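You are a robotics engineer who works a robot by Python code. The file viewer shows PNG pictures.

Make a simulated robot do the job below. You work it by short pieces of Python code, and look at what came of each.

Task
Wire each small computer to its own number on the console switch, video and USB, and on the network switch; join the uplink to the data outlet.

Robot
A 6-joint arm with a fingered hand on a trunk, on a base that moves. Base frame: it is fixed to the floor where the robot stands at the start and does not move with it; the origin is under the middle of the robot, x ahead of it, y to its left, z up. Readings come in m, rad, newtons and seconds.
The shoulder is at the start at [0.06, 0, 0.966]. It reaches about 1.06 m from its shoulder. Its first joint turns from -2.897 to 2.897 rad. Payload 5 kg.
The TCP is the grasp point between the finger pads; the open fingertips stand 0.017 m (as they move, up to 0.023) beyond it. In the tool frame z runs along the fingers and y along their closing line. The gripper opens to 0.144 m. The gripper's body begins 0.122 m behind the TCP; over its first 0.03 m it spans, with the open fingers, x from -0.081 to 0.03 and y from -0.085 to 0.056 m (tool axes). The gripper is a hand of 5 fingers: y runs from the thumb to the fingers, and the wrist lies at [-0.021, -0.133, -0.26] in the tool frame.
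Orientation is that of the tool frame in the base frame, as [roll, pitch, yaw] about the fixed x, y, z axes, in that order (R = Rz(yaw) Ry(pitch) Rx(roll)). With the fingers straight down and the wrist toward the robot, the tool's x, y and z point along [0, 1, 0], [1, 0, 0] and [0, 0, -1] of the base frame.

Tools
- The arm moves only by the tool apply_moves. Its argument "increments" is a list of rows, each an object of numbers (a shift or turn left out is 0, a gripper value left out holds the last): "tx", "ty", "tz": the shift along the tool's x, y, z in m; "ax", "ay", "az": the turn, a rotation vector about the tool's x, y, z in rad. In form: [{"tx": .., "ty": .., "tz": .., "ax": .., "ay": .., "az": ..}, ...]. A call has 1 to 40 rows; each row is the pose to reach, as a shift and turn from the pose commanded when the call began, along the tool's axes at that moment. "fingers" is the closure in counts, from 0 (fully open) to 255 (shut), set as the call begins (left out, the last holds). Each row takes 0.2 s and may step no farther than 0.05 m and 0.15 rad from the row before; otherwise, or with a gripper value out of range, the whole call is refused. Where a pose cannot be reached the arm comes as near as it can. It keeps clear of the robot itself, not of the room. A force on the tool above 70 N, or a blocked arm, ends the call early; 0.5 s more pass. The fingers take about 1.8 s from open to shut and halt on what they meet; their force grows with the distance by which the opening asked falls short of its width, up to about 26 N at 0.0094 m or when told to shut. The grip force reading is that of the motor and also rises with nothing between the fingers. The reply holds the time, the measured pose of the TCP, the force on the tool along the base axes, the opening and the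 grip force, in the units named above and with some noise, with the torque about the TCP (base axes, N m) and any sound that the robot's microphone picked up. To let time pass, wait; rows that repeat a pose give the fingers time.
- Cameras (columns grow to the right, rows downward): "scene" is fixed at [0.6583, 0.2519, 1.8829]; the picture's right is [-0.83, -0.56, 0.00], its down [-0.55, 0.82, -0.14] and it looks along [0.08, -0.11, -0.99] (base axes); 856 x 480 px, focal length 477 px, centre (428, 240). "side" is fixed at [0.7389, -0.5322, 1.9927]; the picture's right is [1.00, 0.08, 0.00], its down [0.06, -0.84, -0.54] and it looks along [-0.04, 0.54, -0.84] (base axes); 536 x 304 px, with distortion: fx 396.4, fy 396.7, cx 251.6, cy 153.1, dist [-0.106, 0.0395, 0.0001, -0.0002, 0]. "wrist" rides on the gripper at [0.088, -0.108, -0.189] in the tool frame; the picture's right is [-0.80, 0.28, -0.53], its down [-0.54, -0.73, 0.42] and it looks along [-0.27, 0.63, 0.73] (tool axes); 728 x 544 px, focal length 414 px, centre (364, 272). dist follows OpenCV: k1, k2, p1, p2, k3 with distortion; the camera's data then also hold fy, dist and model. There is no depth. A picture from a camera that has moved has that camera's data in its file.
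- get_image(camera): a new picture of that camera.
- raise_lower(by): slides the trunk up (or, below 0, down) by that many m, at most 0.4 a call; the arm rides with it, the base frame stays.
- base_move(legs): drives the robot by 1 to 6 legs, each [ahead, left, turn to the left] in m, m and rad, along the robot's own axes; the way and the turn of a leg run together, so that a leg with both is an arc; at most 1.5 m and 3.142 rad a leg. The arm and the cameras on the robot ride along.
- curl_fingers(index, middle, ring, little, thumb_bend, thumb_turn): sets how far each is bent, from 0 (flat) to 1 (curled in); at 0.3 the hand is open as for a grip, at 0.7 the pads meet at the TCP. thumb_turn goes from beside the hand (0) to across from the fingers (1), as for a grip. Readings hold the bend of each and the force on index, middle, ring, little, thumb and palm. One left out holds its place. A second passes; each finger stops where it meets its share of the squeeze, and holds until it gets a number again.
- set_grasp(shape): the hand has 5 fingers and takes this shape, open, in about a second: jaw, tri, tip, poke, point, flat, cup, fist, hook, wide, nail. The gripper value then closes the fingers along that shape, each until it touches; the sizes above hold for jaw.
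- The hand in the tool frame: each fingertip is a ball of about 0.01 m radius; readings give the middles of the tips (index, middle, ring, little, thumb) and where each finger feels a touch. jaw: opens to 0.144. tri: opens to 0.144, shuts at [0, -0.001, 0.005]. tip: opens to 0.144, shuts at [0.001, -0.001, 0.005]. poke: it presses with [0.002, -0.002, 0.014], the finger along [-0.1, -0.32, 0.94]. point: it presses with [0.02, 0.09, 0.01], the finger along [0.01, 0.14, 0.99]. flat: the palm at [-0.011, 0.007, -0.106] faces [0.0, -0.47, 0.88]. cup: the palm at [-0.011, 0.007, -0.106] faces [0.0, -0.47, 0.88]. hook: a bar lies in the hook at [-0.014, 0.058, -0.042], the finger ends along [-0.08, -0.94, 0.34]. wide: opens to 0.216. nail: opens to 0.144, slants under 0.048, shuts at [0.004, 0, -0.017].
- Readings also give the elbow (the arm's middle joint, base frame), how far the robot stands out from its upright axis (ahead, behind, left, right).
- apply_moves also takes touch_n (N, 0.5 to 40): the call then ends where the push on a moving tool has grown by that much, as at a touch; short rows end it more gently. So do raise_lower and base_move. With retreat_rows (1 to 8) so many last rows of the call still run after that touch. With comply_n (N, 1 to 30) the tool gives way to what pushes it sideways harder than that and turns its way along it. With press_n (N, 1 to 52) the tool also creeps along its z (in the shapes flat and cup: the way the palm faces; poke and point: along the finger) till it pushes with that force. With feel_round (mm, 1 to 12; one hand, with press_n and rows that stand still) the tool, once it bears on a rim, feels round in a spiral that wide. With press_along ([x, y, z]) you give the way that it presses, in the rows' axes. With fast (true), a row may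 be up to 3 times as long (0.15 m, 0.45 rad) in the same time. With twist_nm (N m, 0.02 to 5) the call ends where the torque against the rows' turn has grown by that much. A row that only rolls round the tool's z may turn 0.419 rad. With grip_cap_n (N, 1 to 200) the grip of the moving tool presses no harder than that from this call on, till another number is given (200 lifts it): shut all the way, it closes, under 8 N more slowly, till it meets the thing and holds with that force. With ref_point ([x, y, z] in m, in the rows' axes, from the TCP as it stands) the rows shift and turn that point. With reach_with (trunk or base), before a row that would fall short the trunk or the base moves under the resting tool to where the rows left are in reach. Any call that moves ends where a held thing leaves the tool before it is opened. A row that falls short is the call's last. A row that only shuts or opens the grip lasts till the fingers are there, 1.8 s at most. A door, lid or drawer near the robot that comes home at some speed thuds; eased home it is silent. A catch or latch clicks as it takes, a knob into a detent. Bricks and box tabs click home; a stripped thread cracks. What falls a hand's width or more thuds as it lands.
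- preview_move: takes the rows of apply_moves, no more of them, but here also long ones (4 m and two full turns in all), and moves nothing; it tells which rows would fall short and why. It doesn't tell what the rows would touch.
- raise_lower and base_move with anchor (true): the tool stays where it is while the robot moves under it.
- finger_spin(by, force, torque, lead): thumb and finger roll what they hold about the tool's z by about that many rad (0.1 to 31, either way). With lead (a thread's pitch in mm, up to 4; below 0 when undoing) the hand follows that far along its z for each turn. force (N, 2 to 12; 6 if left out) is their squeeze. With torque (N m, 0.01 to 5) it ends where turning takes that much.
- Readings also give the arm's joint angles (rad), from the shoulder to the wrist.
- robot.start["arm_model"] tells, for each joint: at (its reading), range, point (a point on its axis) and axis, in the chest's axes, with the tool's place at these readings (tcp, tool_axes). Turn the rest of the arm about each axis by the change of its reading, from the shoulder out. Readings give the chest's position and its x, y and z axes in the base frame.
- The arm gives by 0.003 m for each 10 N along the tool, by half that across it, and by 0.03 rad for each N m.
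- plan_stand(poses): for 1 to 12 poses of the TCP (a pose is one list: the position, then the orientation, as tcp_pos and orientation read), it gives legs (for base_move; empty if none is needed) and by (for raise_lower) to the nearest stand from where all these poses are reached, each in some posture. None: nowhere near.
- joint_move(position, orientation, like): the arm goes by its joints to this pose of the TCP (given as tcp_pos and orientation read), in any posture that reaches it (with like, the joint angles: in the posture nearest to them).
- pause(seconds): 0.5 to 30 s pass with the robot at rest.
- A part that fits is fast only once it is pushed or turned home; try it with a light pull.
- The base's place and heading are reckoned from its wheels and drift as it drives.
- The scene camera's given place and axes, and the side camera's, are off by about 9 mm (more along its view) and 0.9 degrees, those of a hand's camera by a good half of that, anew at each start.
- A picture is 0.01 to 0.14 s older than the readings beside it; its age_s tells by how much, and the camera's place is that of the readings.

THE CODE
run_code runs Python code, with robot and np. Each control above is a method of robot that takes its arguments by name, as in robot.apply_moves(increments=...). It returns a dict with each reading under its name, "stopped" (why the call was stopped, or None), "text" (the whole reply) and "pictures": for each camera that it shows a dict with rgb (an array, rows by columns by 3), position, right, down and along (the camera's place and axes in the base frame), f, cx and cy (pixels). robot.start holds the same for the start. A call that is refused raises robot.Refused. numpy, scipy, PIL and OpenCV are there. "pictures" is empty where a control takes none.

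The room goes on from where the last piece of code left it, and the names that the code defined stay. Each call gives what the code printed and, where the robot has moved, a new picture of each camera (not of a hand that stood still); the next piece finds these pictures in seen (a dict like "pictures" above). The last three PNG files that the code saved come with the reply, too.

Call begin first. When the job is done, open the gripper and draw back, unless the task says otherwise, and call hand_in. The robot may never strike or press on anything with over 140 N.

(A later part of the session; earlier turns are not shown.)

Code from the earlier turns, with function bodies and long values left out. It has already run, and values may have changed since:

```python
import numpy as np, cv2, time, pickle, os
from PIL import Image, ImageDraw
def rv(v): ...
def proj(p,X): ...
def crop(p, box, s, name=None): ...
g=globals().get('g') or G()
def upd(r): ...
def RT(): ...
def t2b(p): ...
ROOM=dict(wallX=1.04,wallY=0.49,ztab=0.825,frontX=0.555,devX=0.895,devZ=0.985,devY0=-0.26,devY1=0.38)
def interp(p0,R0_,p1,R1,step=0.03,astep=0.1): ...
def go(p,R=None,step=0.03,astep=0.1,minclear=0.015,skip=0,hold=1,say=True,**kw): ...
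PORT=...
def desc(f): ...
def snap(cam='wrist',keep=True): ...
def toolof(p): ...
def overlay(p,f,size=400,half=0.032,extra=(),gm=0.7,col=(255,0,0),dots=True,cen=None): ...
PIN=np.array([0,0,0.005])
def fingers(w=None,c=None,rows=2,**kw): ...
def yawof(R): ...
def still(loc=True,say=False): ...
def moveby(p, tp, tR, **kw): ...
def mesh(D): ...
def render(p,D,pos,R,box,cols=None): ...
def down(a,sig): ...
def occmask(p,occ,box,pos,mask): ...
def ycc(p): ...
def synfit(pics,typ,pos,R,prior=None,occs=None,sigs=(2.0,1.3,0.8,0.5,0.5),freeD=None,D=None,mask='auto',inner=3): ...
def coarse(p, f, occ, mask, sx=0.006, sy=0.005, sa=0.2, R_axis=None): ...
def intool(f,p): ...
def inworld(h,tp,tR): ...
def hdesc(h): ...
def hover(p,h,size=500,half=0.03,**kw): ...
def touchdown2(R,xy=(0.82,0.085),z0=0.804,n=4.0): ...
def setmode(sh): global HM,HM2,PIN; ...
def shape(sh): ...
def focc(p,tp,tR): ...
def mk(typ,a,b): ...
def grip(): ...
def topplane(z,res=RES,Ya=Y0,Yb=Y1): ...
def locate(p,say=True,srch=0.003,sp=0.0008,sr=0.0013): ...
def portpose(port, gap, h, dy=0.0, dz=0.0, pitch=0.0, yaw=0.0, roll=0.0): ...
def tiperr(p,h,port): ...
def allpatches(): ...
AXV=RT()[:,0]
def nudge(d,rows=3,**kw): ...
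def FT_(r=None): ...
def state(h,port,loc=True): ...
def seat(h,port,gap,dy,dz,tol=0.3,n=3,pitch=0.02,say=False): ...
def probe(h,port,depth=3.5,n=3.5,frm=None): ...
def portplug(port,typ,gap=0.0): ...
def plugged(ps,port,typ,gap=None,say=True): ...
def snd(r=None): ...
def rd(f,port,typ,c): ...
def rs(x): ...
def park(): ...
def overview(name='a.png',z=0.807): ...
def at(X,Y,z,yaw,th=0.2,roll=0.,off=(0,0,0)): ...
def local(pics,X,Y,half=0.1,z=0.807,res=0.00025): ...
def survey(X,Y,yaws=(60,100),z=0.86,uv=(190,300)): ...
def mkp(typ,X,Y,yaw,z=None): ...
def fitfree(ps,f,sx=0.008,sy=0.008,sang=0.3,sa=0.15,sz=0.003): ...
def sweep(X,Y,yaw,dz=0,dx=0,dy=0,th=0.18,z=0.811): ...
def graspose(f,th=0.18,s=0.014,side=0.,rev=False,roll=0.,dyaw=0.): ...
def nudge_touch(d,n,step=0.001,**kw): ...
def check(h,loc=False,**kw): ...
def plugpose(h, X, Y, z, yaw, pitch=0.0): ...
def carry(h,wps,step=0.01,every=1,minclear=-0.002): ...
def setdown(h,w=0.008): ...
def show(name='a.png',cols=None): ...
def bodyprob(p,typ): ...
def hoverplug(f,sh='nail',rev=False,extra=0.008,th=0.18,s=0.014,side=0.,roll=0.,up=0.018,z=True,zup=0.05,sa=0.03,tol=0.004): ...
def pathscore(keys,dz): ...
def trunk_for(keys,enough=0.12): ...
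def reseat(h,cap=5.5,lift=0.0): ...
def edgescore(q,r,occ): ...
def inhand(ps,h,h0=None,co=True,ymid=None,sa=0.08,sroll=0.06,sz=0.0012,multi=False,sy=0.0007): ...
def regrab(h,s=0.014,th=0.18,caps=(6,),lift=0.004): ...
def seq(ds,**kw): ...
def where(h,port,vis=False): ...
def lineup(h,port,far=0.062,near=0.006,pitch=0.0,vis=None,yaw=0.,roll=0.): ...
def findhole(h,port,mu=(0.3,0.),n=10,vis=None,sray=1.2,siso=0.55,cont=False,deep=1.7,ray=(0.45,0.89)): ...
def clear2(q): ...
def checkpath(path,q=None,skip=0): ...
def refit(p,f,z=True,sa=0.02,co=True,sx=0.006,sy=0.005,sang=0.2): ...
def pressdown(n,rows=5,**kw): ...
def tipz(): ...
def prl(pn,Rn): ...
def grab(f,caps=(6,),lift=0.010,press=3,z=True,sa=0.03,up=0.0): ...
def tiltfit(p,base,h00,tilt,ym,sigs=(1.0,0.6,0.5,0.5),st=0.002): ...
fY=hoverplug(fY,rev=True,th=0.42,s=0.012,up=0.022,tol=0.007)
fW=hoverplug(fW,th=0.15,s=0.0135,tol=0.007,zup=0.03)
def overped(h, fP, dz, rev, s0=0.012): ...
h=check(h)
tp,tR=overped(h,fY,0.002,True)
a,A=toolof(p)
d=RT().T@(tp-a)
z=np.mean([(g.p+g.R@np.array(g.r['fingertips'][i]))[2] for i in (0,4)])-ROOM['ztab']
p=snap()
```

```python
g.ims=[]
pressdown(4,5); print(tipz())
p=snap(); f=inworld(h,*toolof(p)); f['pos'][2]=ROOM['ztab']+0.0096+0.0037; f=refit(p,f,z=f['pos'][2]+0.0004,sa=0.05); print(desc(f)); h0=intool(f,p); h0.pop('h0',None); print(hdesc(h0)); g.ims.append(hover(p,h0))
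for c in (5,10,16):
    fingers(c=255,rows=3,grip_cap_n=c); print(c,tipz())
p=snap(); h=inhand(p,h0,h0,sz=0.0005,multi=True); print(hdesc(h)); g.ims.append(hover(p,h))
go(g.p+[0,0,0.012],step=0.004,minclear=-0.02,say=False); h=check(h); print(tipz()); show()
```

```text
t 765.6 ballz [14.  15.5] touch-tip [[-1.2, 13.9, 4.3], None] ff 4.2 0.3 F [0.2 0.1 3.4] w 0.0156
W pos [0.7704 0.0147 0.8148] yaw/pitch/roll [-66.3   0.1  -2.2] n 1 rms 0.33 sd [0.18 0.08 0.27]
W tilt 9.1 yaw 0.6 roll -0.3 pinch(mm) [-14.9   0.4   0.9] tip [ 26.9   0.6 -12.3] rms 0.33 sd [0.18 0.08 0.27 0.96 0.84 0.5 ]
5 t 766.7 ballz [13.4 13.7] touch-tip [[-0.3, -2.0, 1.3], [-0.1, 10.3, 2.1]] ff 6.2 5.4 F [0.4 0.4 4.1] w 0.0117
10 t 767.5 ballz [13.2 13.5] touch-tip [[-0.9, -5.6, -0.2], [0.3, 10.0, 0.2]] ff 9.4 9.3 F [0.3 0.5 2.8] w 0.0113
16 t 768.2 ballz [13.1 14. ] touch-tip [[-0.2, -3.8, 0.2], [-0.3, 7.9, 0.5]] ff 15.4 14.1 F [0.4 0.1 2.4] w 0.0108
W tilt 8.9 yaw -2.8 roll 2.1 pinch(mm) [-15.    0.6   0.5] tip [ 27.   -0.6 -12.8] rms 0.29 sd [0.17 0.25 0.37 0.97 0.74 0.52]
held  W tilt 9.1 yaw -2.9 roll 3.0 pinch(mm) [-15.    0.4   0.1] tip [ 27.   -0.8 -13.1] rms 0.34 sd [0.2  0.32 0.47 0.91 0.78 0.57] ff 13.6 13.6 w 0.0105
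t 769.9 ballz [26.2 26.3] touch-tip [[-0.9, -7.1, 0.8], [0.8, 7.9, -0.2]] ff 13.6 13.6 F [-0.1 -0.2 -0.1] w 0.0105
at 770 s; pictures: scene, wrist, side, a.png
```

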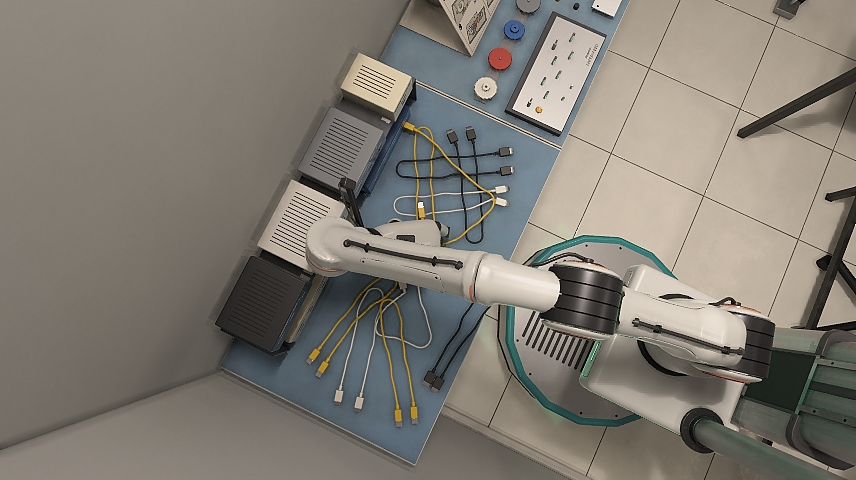

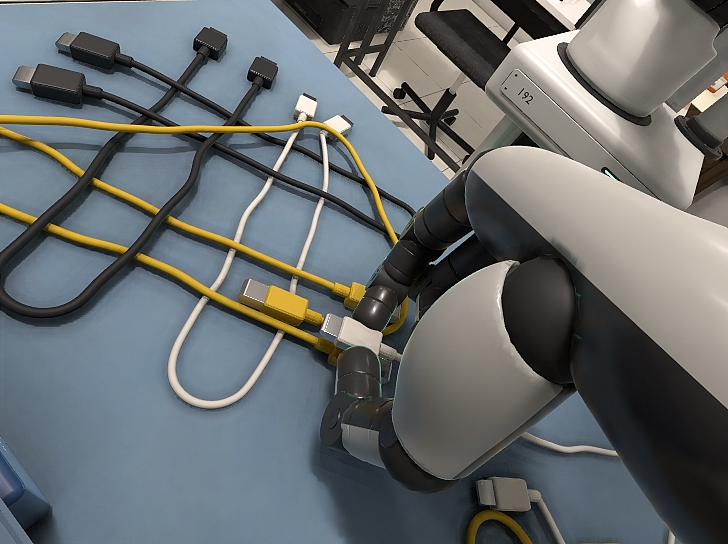

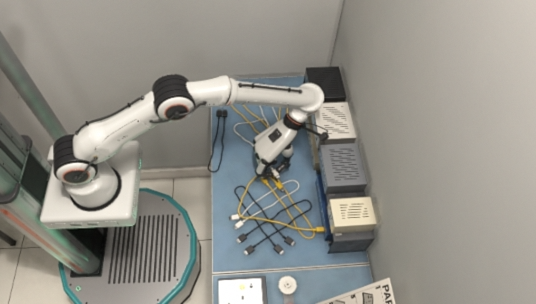

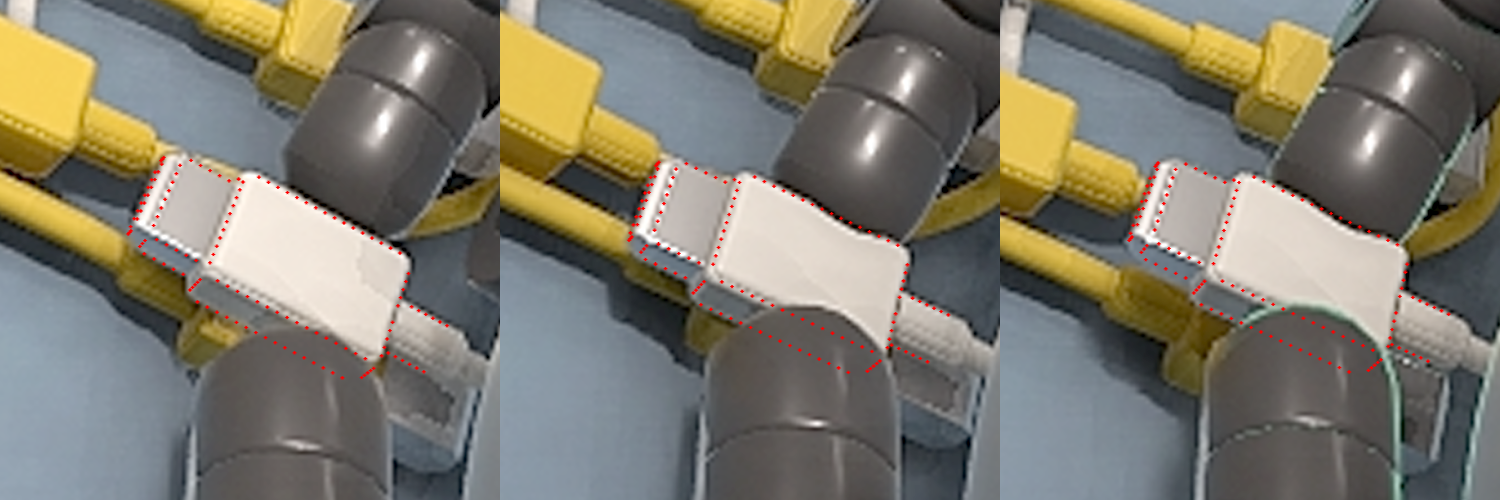

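```python
g.ims=[]
h['h0']={k:v for k,v in h.items() if k!='h0'}; hG=h['h0']
go(*portpose('U3',0.062,h,dz=0.008),step=0.008,astep=0.07,minclear=0.0,say=False,hold=0)
go(*portpose('U3',0.062,h),step=0.008,minclear=0.0,say=False)
p=still(); h1=inhand(p,h,sz=0.0004,sa=0.03,sroll=0.03); print(hdesc(h1),tipz()); g.ims+=[hover(p,hG),hover(p,h1)]
print(*[x.round(1) for x in tiperr(p,hG,'U3')],*[x.round(1) for x in tiperr(p,h1,'U3')],p.get('loc')); show()
```

```text
W tilt 8.6 yaw -2.7 roll 3.7 pinch(mm) [-14.7   0.4   0.1] tip [ 26.9  -0.7 -13.3] rms 0.48 sd [0.18 0.25 0.35 0.85 0.8  0.58] t 774.7 ballz [18.3 17.7] touch-tip [[-0.4, -7.5, 0.2], [0.9, 8.5, -1.0]] ff 13.6 13.7 F [-0.1  0.1 -0.3] w 0.0105
[-63.    0.   -1.6] [ 0.1 -0.2  0. ] [-63.2  -0.1  -1.4] [-0.1 -0.6  0.7] (8, 1.5, array([-0.3, -0.4, -0.5,  0.5,  0.3, -0.6]))
at 775 s; pictures: scene, wrist, side, a.png
```

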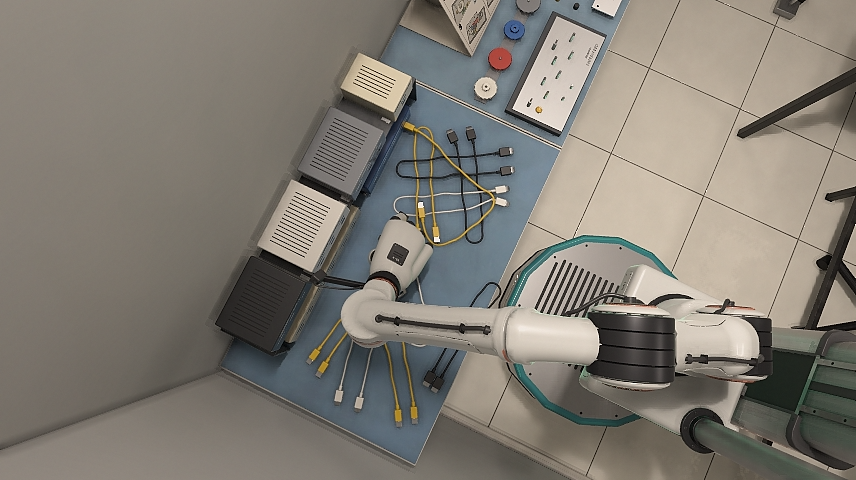

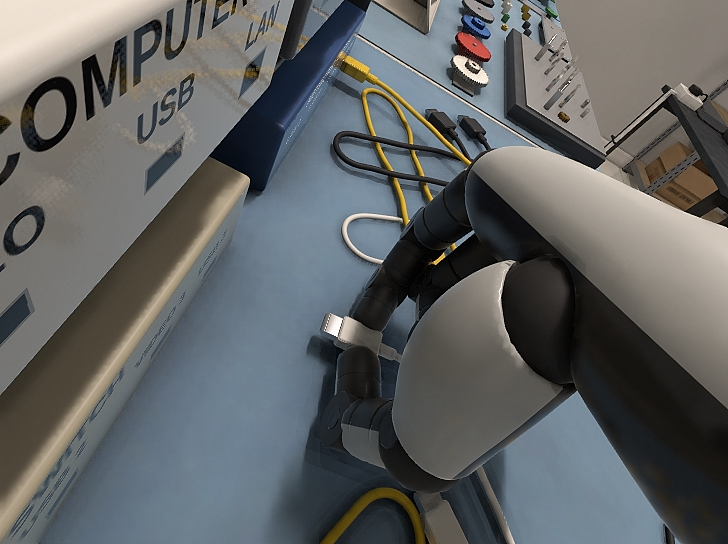

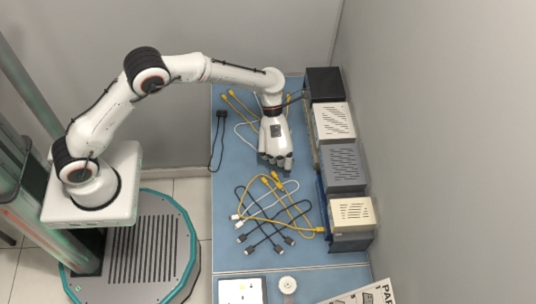

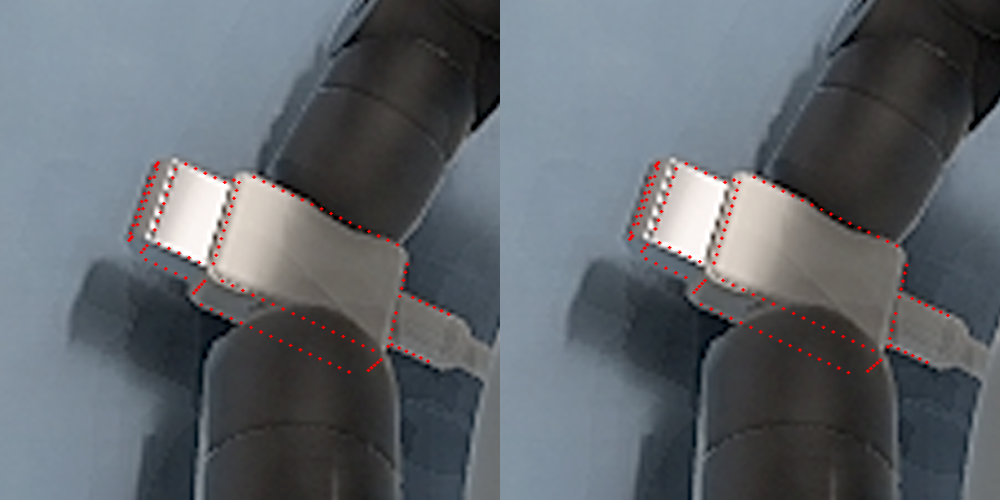

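```python
src=r'''
def approach(h,port,p,near=0.005,tol=(0.3,0.6),mu=(0.,0.)):
    r=moveby(p,*portpose(port,near,h,dy=mu[0]/1000,dz=mu[1]/1000),step=0.004,minclear=-0.012,touch_n=5,say=False)
    for it in range(3):
        upd(robot.pause(seconds=0.5)); e,a,_=where(h,port); print('  near',e.round(1),a.round(1),g.lastp.get('loc'))
        d=np.array(mu)-e[1:]
        if abs(d[0])<tol[0] and abs(d[1])<tol[1]: break
        if it<2: seq([(min(1.0,-2.5-e[0]),*(d*0.75))]*3)
    return e
def probe(h,port,e,mu=(0.,0.),depth=4.0,n=4.0):
    d=(np.array(mu)-e[1:])*0.7; xs=np.arange(0.7,depth-e[0]+0.69,0.7)
    seq([(x,*d) for x in xs],touch_n=n); st=g.r['stopped']; upd(robot.pause(seconds=0.5)); e,a,_=where(h,port); print('  probe',e.round(1),'stopped' if st else '',tipz()); return e
def feel(h,port,n=10,rad=2.5,cap=22):
    r=upd(robot.apply_moves(increments=[{}]*10,press_n=n,press_along=[float(x) for x in g.R.T@AXV],feel_round=rad,grip_cap_n=cap)); s=snd()
    e,a,_=where(h,port); print('  feel',e.round(1),tipz(),s); return e
'''
open('lib20.py','a').write(src); exec(src)
h=hG; e=approach(h,'U3',p); e=probe(h,'U3',e)
```

```text
near [-5.4 -0.1 -0.6] [ 0.1 -0.  -0. ] (13, 0.14, array([-0.8, -1.2, -0.4,  0. ,  0.1,  0.1]))
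  probe [ 1.8 -0.   0.4] stopped t 782.4 ballz [19.1 18.5] touch-tip [[-0.9, -7.0, 0.7], [-0.6, 7.9, 0.3]] ff 14.3 13.3 F [-2.2 -1.   0. ] w 0.0105
at 782 s; pictures: scene, wrist, side
```

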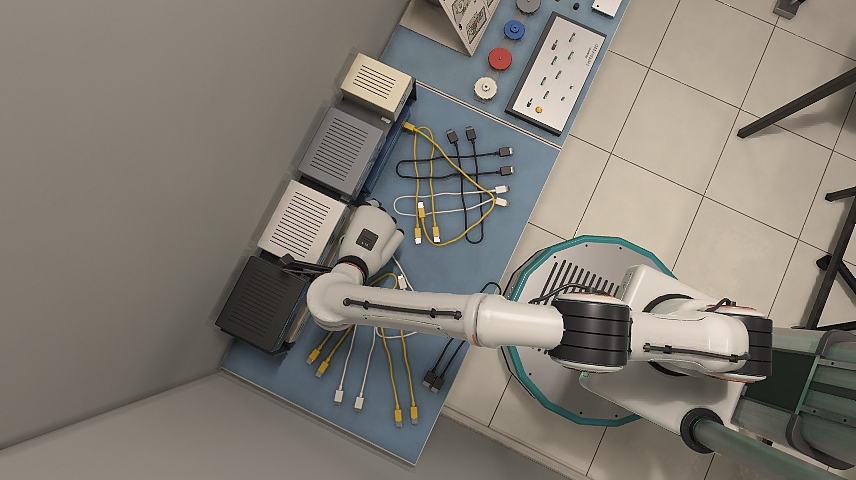

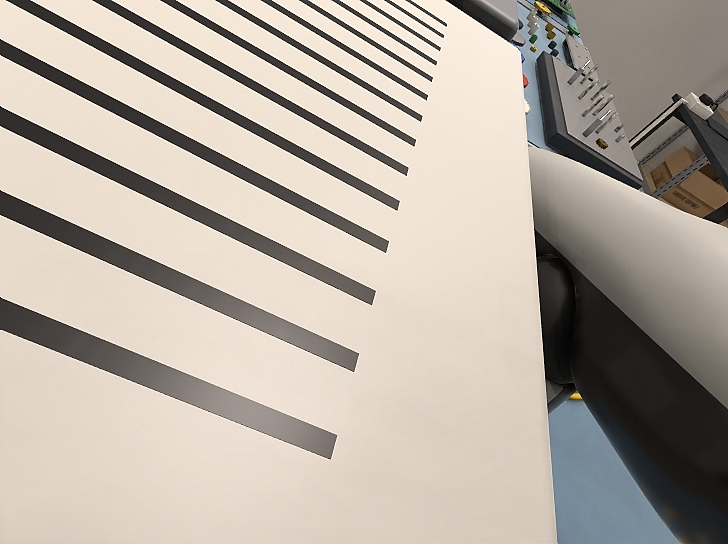

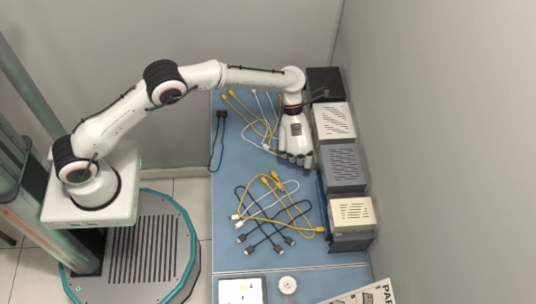

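```python
e=feel(h,'U3',n=10,rad=2,cap=20); print(g.r['text'][:600])
```

```text
feel [ 5.  -1.2  1.9] t 799.1 ballz [17.8 17.1] touch-tip [[0.4, -6.4, -0.1], [0.3, 9.0, -0.6]] ff 18.9 19.4 F [-5.6  0.8 -0.5] w 0.0102 ['the tool went since the first touch: [0.0047, -0.001, -0.0014]']
time: 799.1
tcp_pos: [0.864, 0.2007, 0.8013]
orientation: [3.081, -0.27, 0.136]
force: [-8.8, -2.0, -0.4]
mean force: [-5.61, -0.01, -0.48]
torque: [0.0, -0.13, -0.01]
width: 0.0102
finger_force: 20.3
shape: nail
bend: [0.74, 1.0, 1.0, 1.0, 0.53, 1.0]
finger forces: [18.9, 0.0, 0.0, 0.0, 19.4, 0.0]
fingertips: [[0.0049, 0.0148, -0.016], [-0.0123, -0.0026, -0.0827], [-0.0361, -0.0058, -0.0936], [-0.0526, -0.007, -0.1004], [0.0032, -0.0159, -0.0176]]
touch: [[0.0053, 0.0084, -0.0161], -, -, -, [0.0035, -0.0069, -0.0182]]
joint angles: [-0.363, 0.867, 0.0, 1.274, -1.22, 1.422, 2.018]
elbow: [0.43
at 799 s; pictures: scene, wrist, side
```

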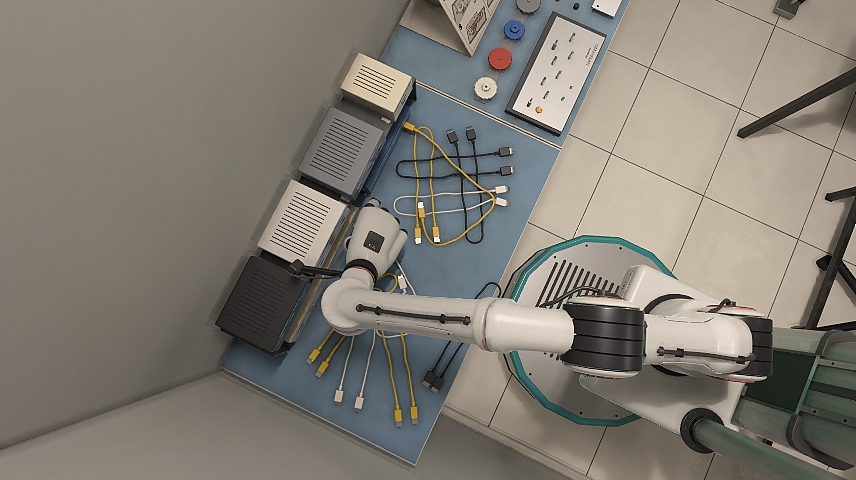

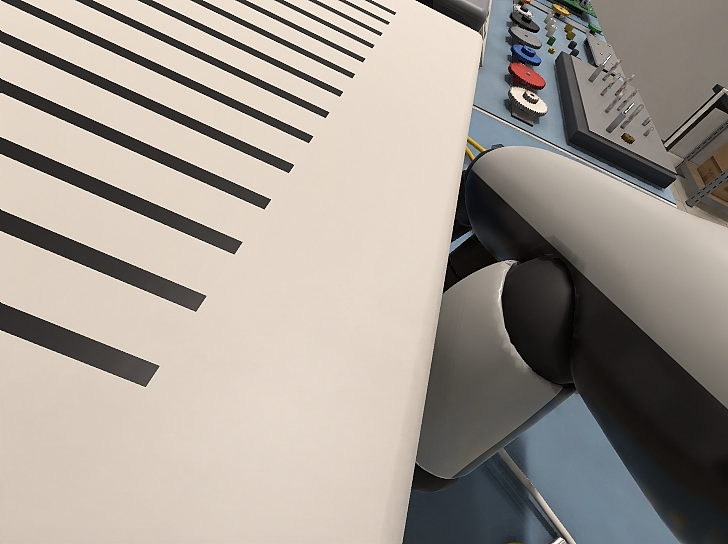

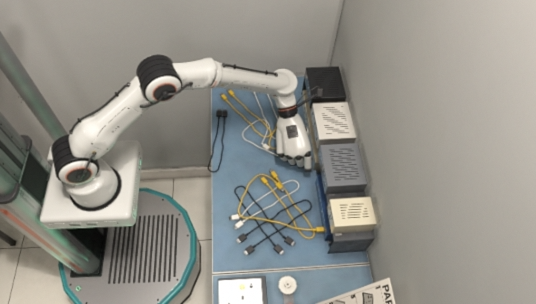

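```python
def st(tag=''):
    e,a,_=where(h,'U3'); print(tag,e.round(1),a.round(1),'F',FT_().round(1),'T',(RT().T@np.array(g.r['torque'])).round(2),g.r['finger forces'][0],g.r['width'],snd()); return e
upd(robot.pause(seconds=0.5)); st('now')
seq([(-1,0,0)]*4); st('back')
seq([(-1,0,0)]*4); st('back')
seq([(0,1.5,0)]*4); st('left')
seq([(0,-1.5,0)]*4); st('right')
seq([(0,-1.5,0)]*4); st('right')
seq([(0,1.5,0)]*4); st('left')
ps=snap('scene',keep=False); uv=proj(ps,t2b((0.885,0.075,0.82))); crop(ps,(uv[0]-40,uv[1]-40,uv[0]+40,uv[1]+40),8,'a.png')
```

```text
now [ 5.  -1.   1.9] [ 1.8 -6.2 -0.6] F [-8.4 -0.1 -1. ] T [-0.02 -0.14 -0.01] 18.8 0.0102 []
back [ 4.4 -0.9  1.9] [ 1.9 -6.1 -0.6] F [-5.2 -0.2 -1.1] T [ 0.01 -0.07 -0.03] 19.0 0.0101 []
back [ 4.2 -0.8  2.8] [ 1.9 -6.1 -0.7] F [-3.4 -0.4 -1.8] T [-0.01 -0.02 -0.03] 18.9 0.0099 []
left [3.7 0.1 2.8] [ 1.9 -6.  -0.6] F [-2.4 -0.9 -1.6] T [ 0.01 -0.03 -0.02] 19.1 0.0099 []
right [ 4.1 -0.7  2.6] [ 2.  -6.1 -0.7] F [-3.3  0.6 -1.4] T [-0.02 -0.02  0.03] 18.4 0.0099 []
right [ 4.1 -1.2  2.9] [ 2.1 -6.1 -0.6] F [-3.3  2.2 -1.5] T [-0.04 -0.07  0.04] 17.6 0.0099 []
left [ 3.9 -0.8  3.2] [ 2.  -6.1 -0.6] F [-1.9  1.3 -2. ] T [-0.06 -0.01  0.04] 18.1 0.0099 []
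at 805 s; pictures: scene, wrist, side, a.png
```

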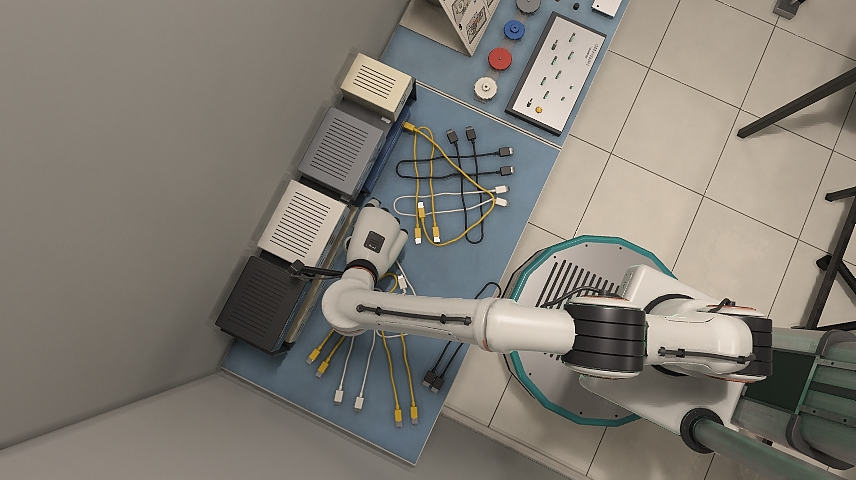

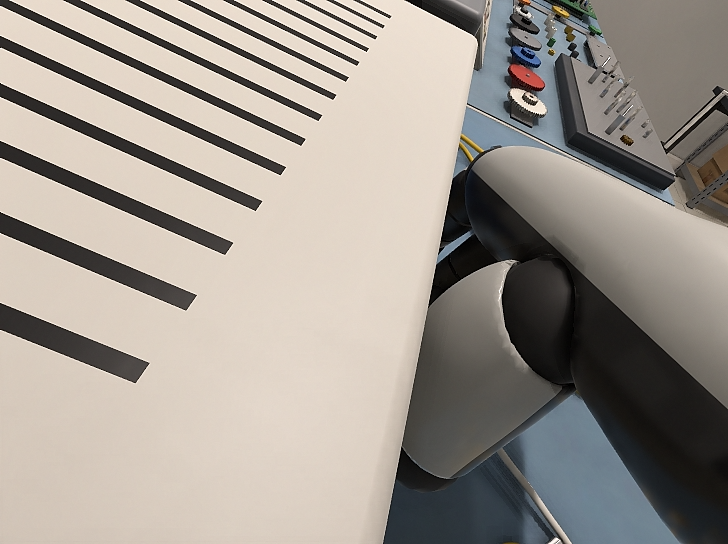

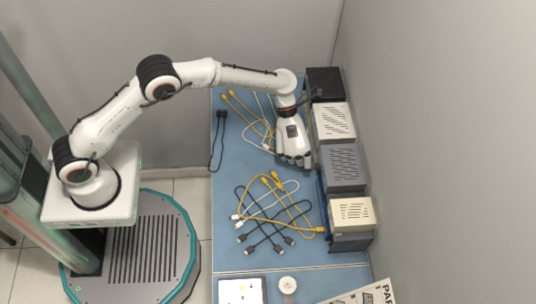

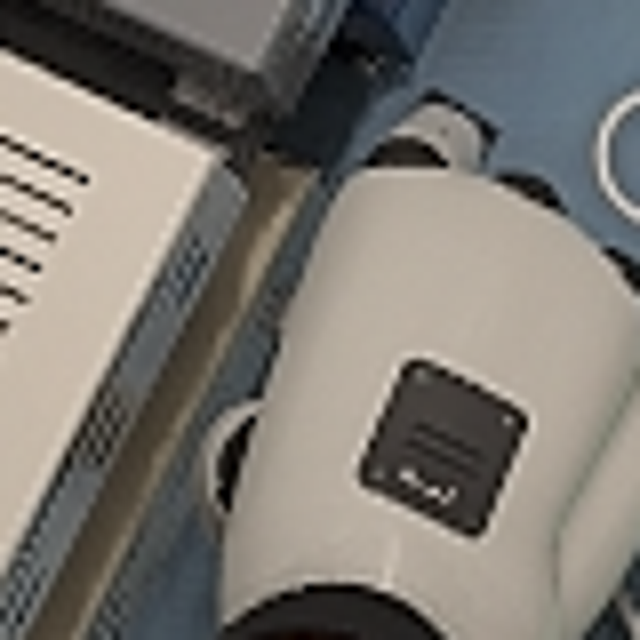

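```python
seq([(0.5,0.8,-1.5)]*4); st('centre')
for k in range(12):
    F=FT_(); dy=float(np.clip(F[1]*0.4,-0.6,0.6)); dz=float(np.clip(F[2]*0.4,-0.6,0.6))
    seq([(1.3,dy,dz)]*4); e=st('push')
    if FT_()[0]<-17: break
```

```text
centre [ 4. -0.  2.] [ 1.9 -6.1 -0.6] F [-4.2 -0.4  0.2] T [-0.   -0.03 -0.04] 19.1 0.01 []
push [ 4.5 -0.3  1.1] [ 1.9 -6.2 -0.6] F [-7.6 -0.5  0.3] T [ 0.03 -0.17  0.04] 19.2 0.01 []
push [ 5.3 -0.6  1.4] [ 1.8 -6.3 -0.5] F [-10.8  -0.3   0.2] T [ 0.   -0.19  0.04] 19.0 0.01 []
push [ 5.9 -0.9  0.8] [ 1.8 -6.3 -0.5] F [-13.4  -0.8   0.4] T [ 0.   -0.27  0.02] 19.1 0.01 []
push [ 8.  -0.8  1.5] [ 1.8 -6.2 -0.6] F [-10.1  -0.3   0. ] T [ 0.01 -0.18 -0.01] 19.0 0.01 ['heard: snap']
push [ 9.2 -0.7  1.4] [ 1.8 -6.3 -0.6] F [-12.    0.2   0.8] T [-0.04 -0.19  0.  ] 18.9 0.0102 []
push [ 9.5 -0.7  1.7] [ 1.8 -6.3 -0.6] F [-14.2  -0.3   0.7] T [ 0.02 -0.28 -0.01] 19.1 0.0102 []
push [ 9.8 -0.3  2. ] [ 1.7 -6.2 -0.6] F [-16.2  -0.7   0.6] T [-0.01 -0.27 -0.03] 19.2 0.0103 []
push [10.5 -0.5  2.1] [ 1.7 -6.2 -0.6] F [-17.    0.4   0.6] T [ 0.   -0.27 -0.01] 18.9 0.0103 []
at 813 s; pictures: scene, wrist, side
```

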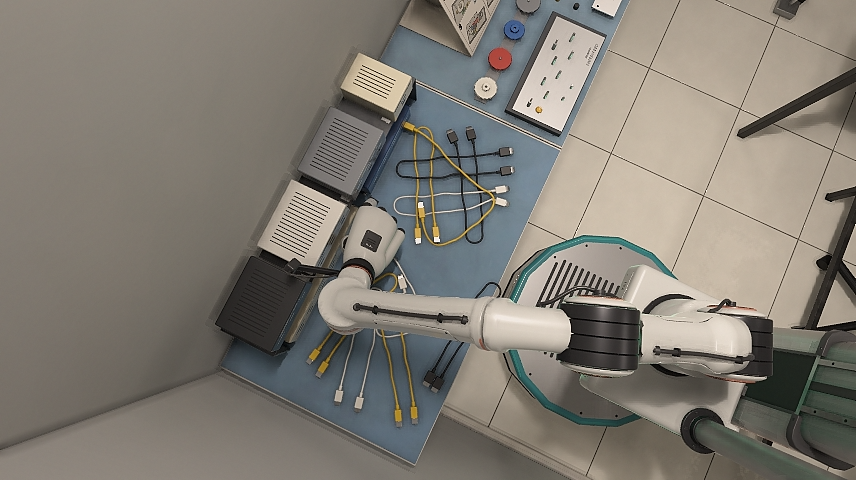

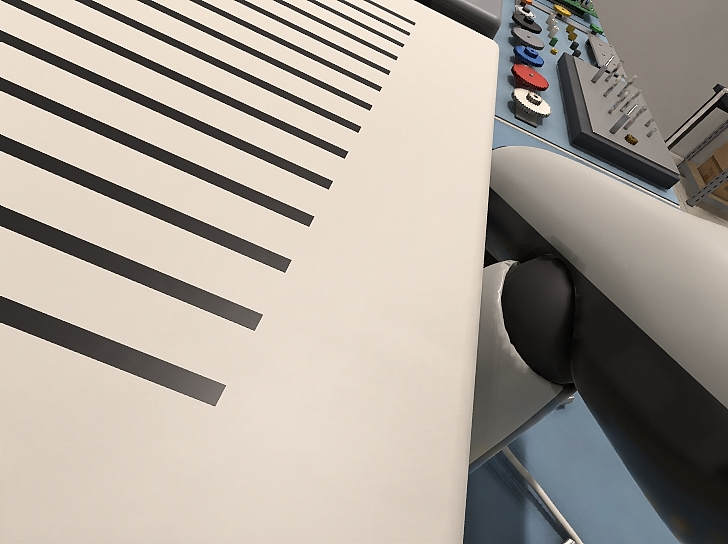

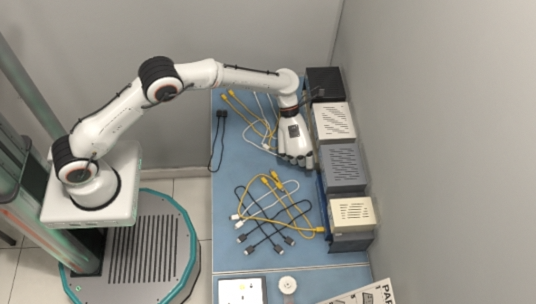

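```python
src=r'''
def letgo(typ,port,w=0.007,up=0.03,back=0.04,th=0.5):
    for k in range(4):
        F=FT_()
        if F[0]>-2.5: break
        seq([(F[0]/2.6,0,0)]*3)
    fingers(g.DIM[typ][1]+w,rows=3,grip_cap_n=200)
    go(g.p+RT()@[-0.003,0,up],step=0.006,minclear=-0.02,say=False,hold=0)
def verify(port,typ,sh=None):
    y,z=PORT[port]; tp,tR=at(0.845,y+0.012,z+0.034,0,th=0.5); go(tp,tR,step=0.01,minclear=0.0,say=False); p=still()
    f=plugged(p,port,typ); g.ims.append(overlay(p,f,500,0.035)); return f
'''
open('lib20.py','a').write(src); exec(src)
g.ims=[]; letgo('W','U3'); f=verify('U3','W'); show()
```

```text
U3 gap -0.2 mm off [-0.2  0.1] ypr [1.6 1.  1.5] rms 0.17
at 820 s; pictures: scene, wrist, side, a.png
```

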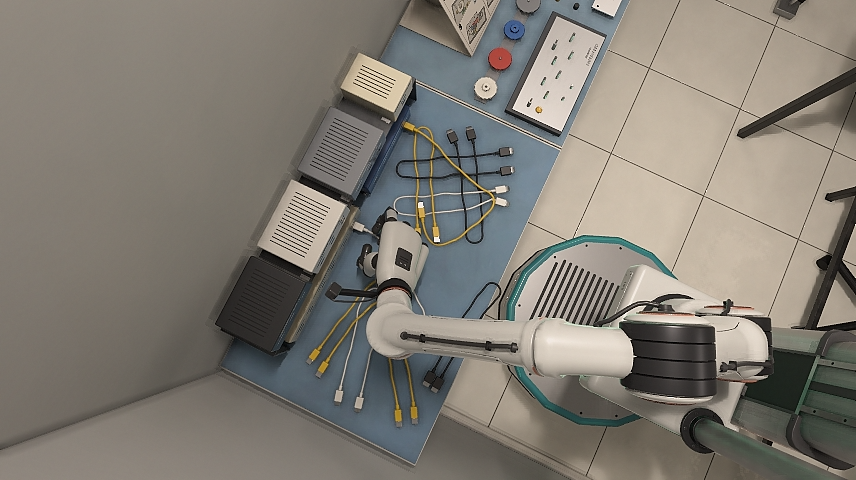

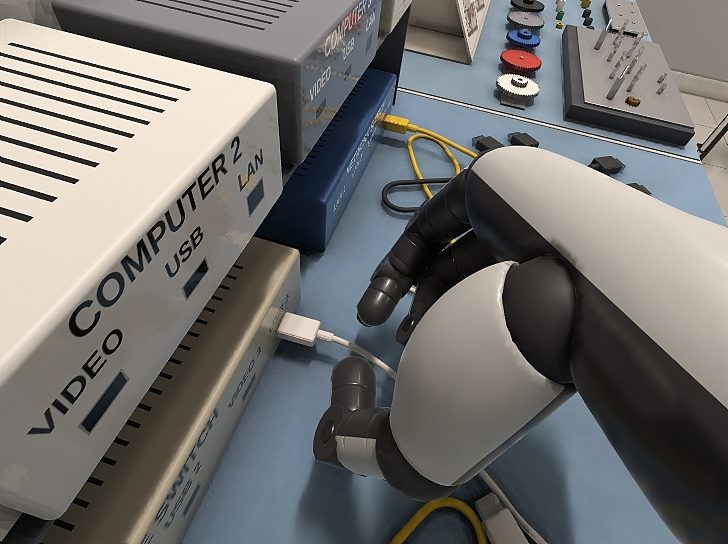

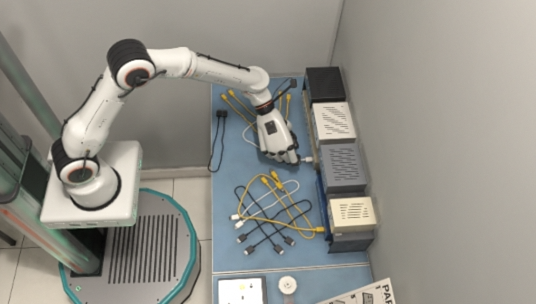

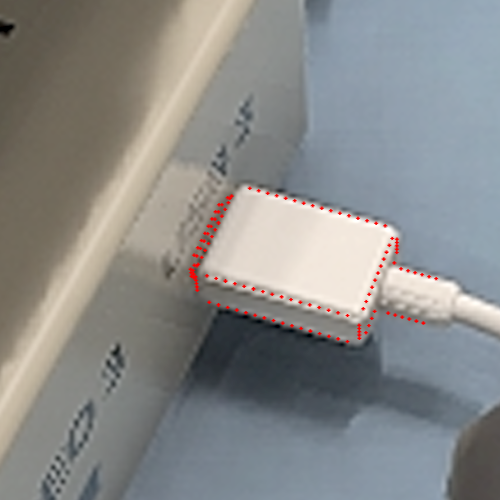

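```python
g.ims=[]
go(g.p+RT()@[-0.03,0,0.05],say=False,minclear=0.0)
p1=survey(0.70,-0.10,yaws=(30,),z=0.885,uv=(200,270))[0]
p2=survey(0.80,-0.10,yaws=(40,),z=0.885,uv=(200,270))[0]
p3=survey(0.75,0.21,yaws=(50,),z=0.885,uv=(200,270))[0]
Image.fromarray(local([p1],0.71,-0.10,0.12,res=0.0002)).save('a.png')
Image.fromarray(local([p3],0.75,0.21,0.10,res=0.0002)).save('b.png')
```

```text
at 830 s; pictures: scene, wrist, side, a.png, b.png
```

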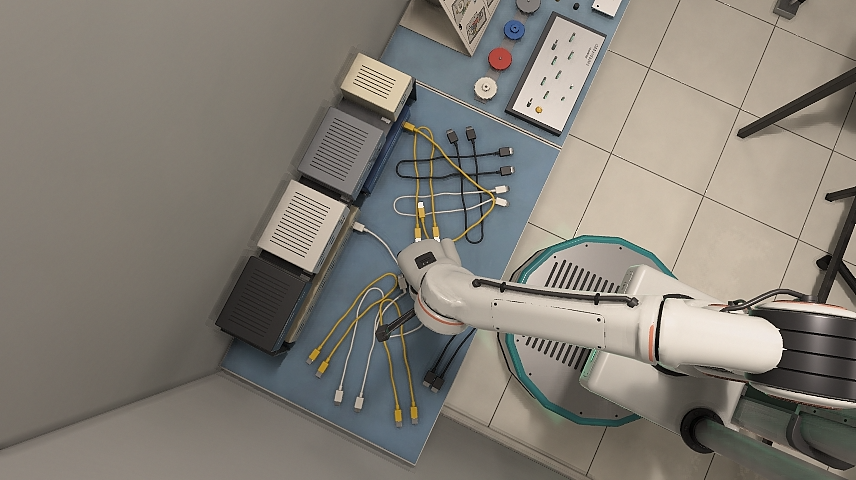

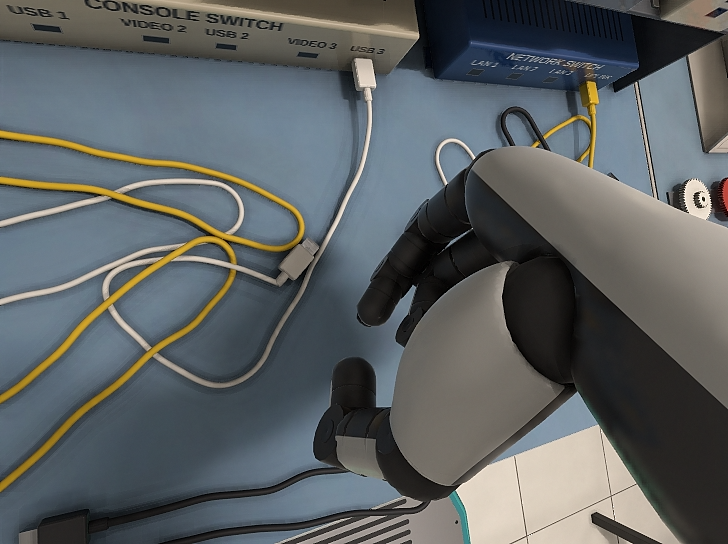

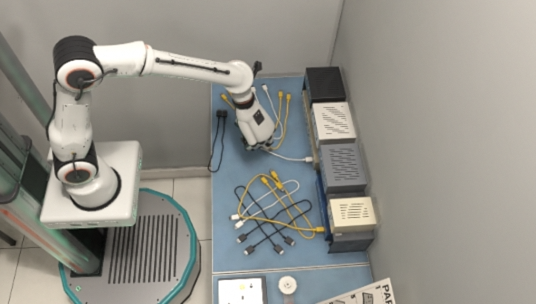

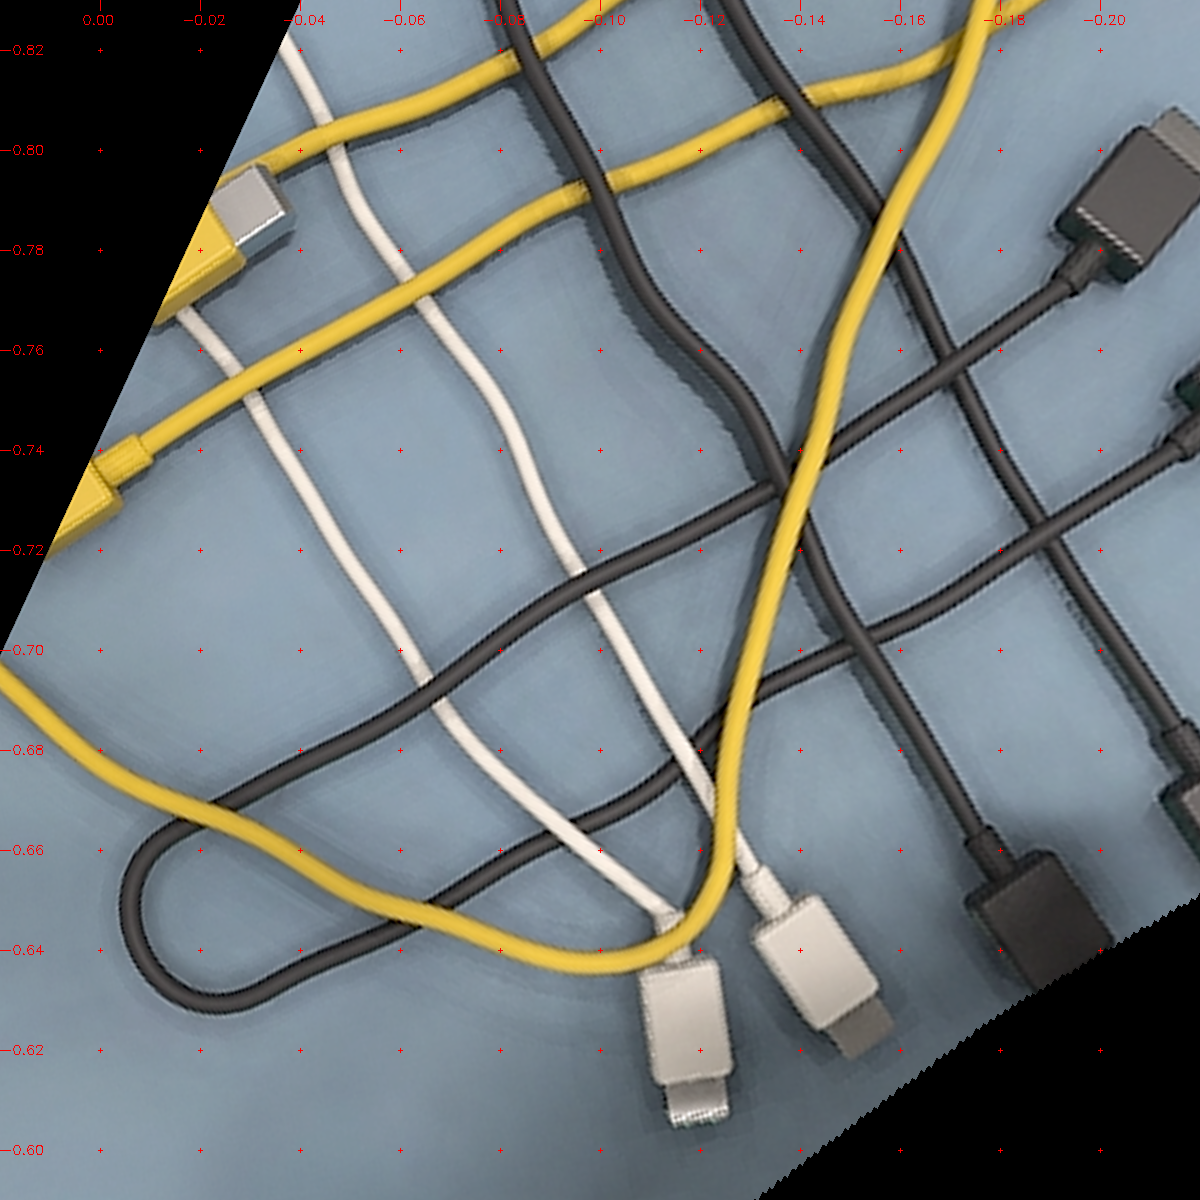

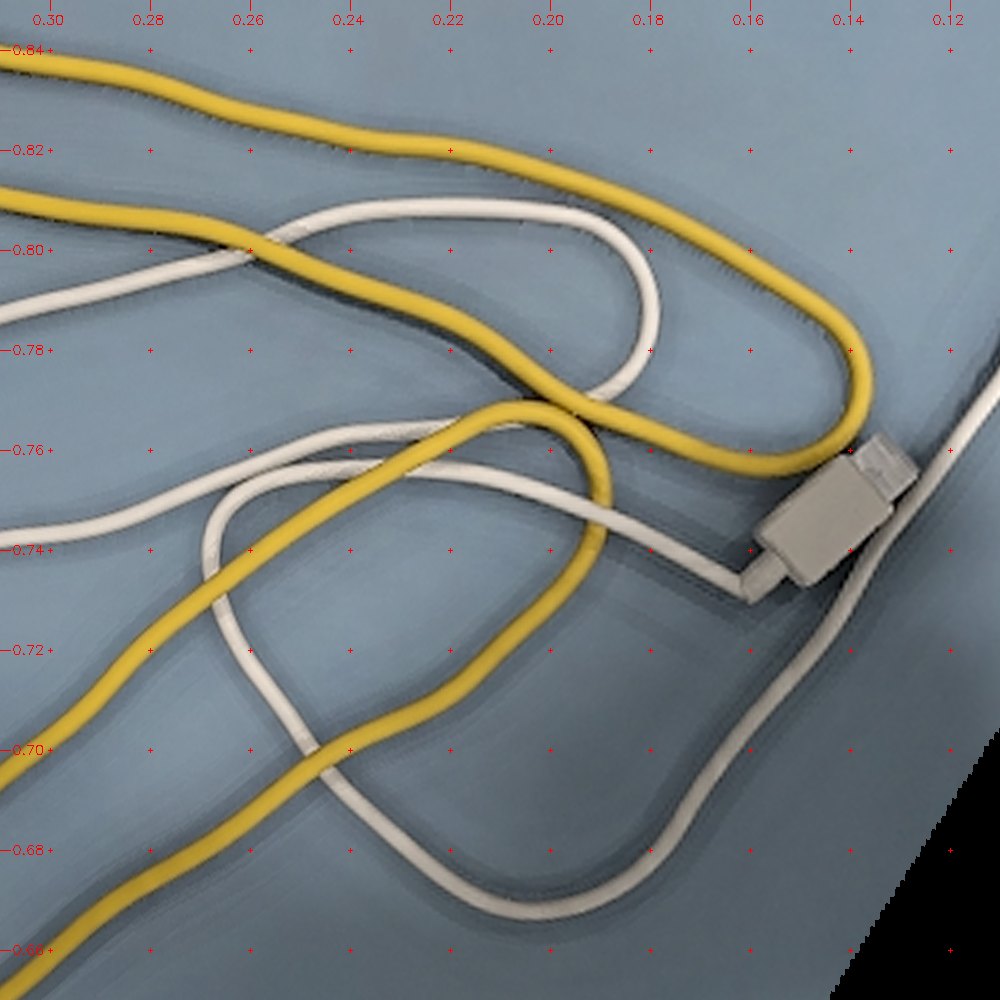

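```python
p4=survey(0.755,0.0,yaws=(40,),z=0.875,uv=(200,280))[0]
Image.fromarray(local([p4],0.745,0.01,0.095,res=0.0002)).save('a.png')
```

```text
at 833 s; pictures: scene, wrist, side, a.png
```

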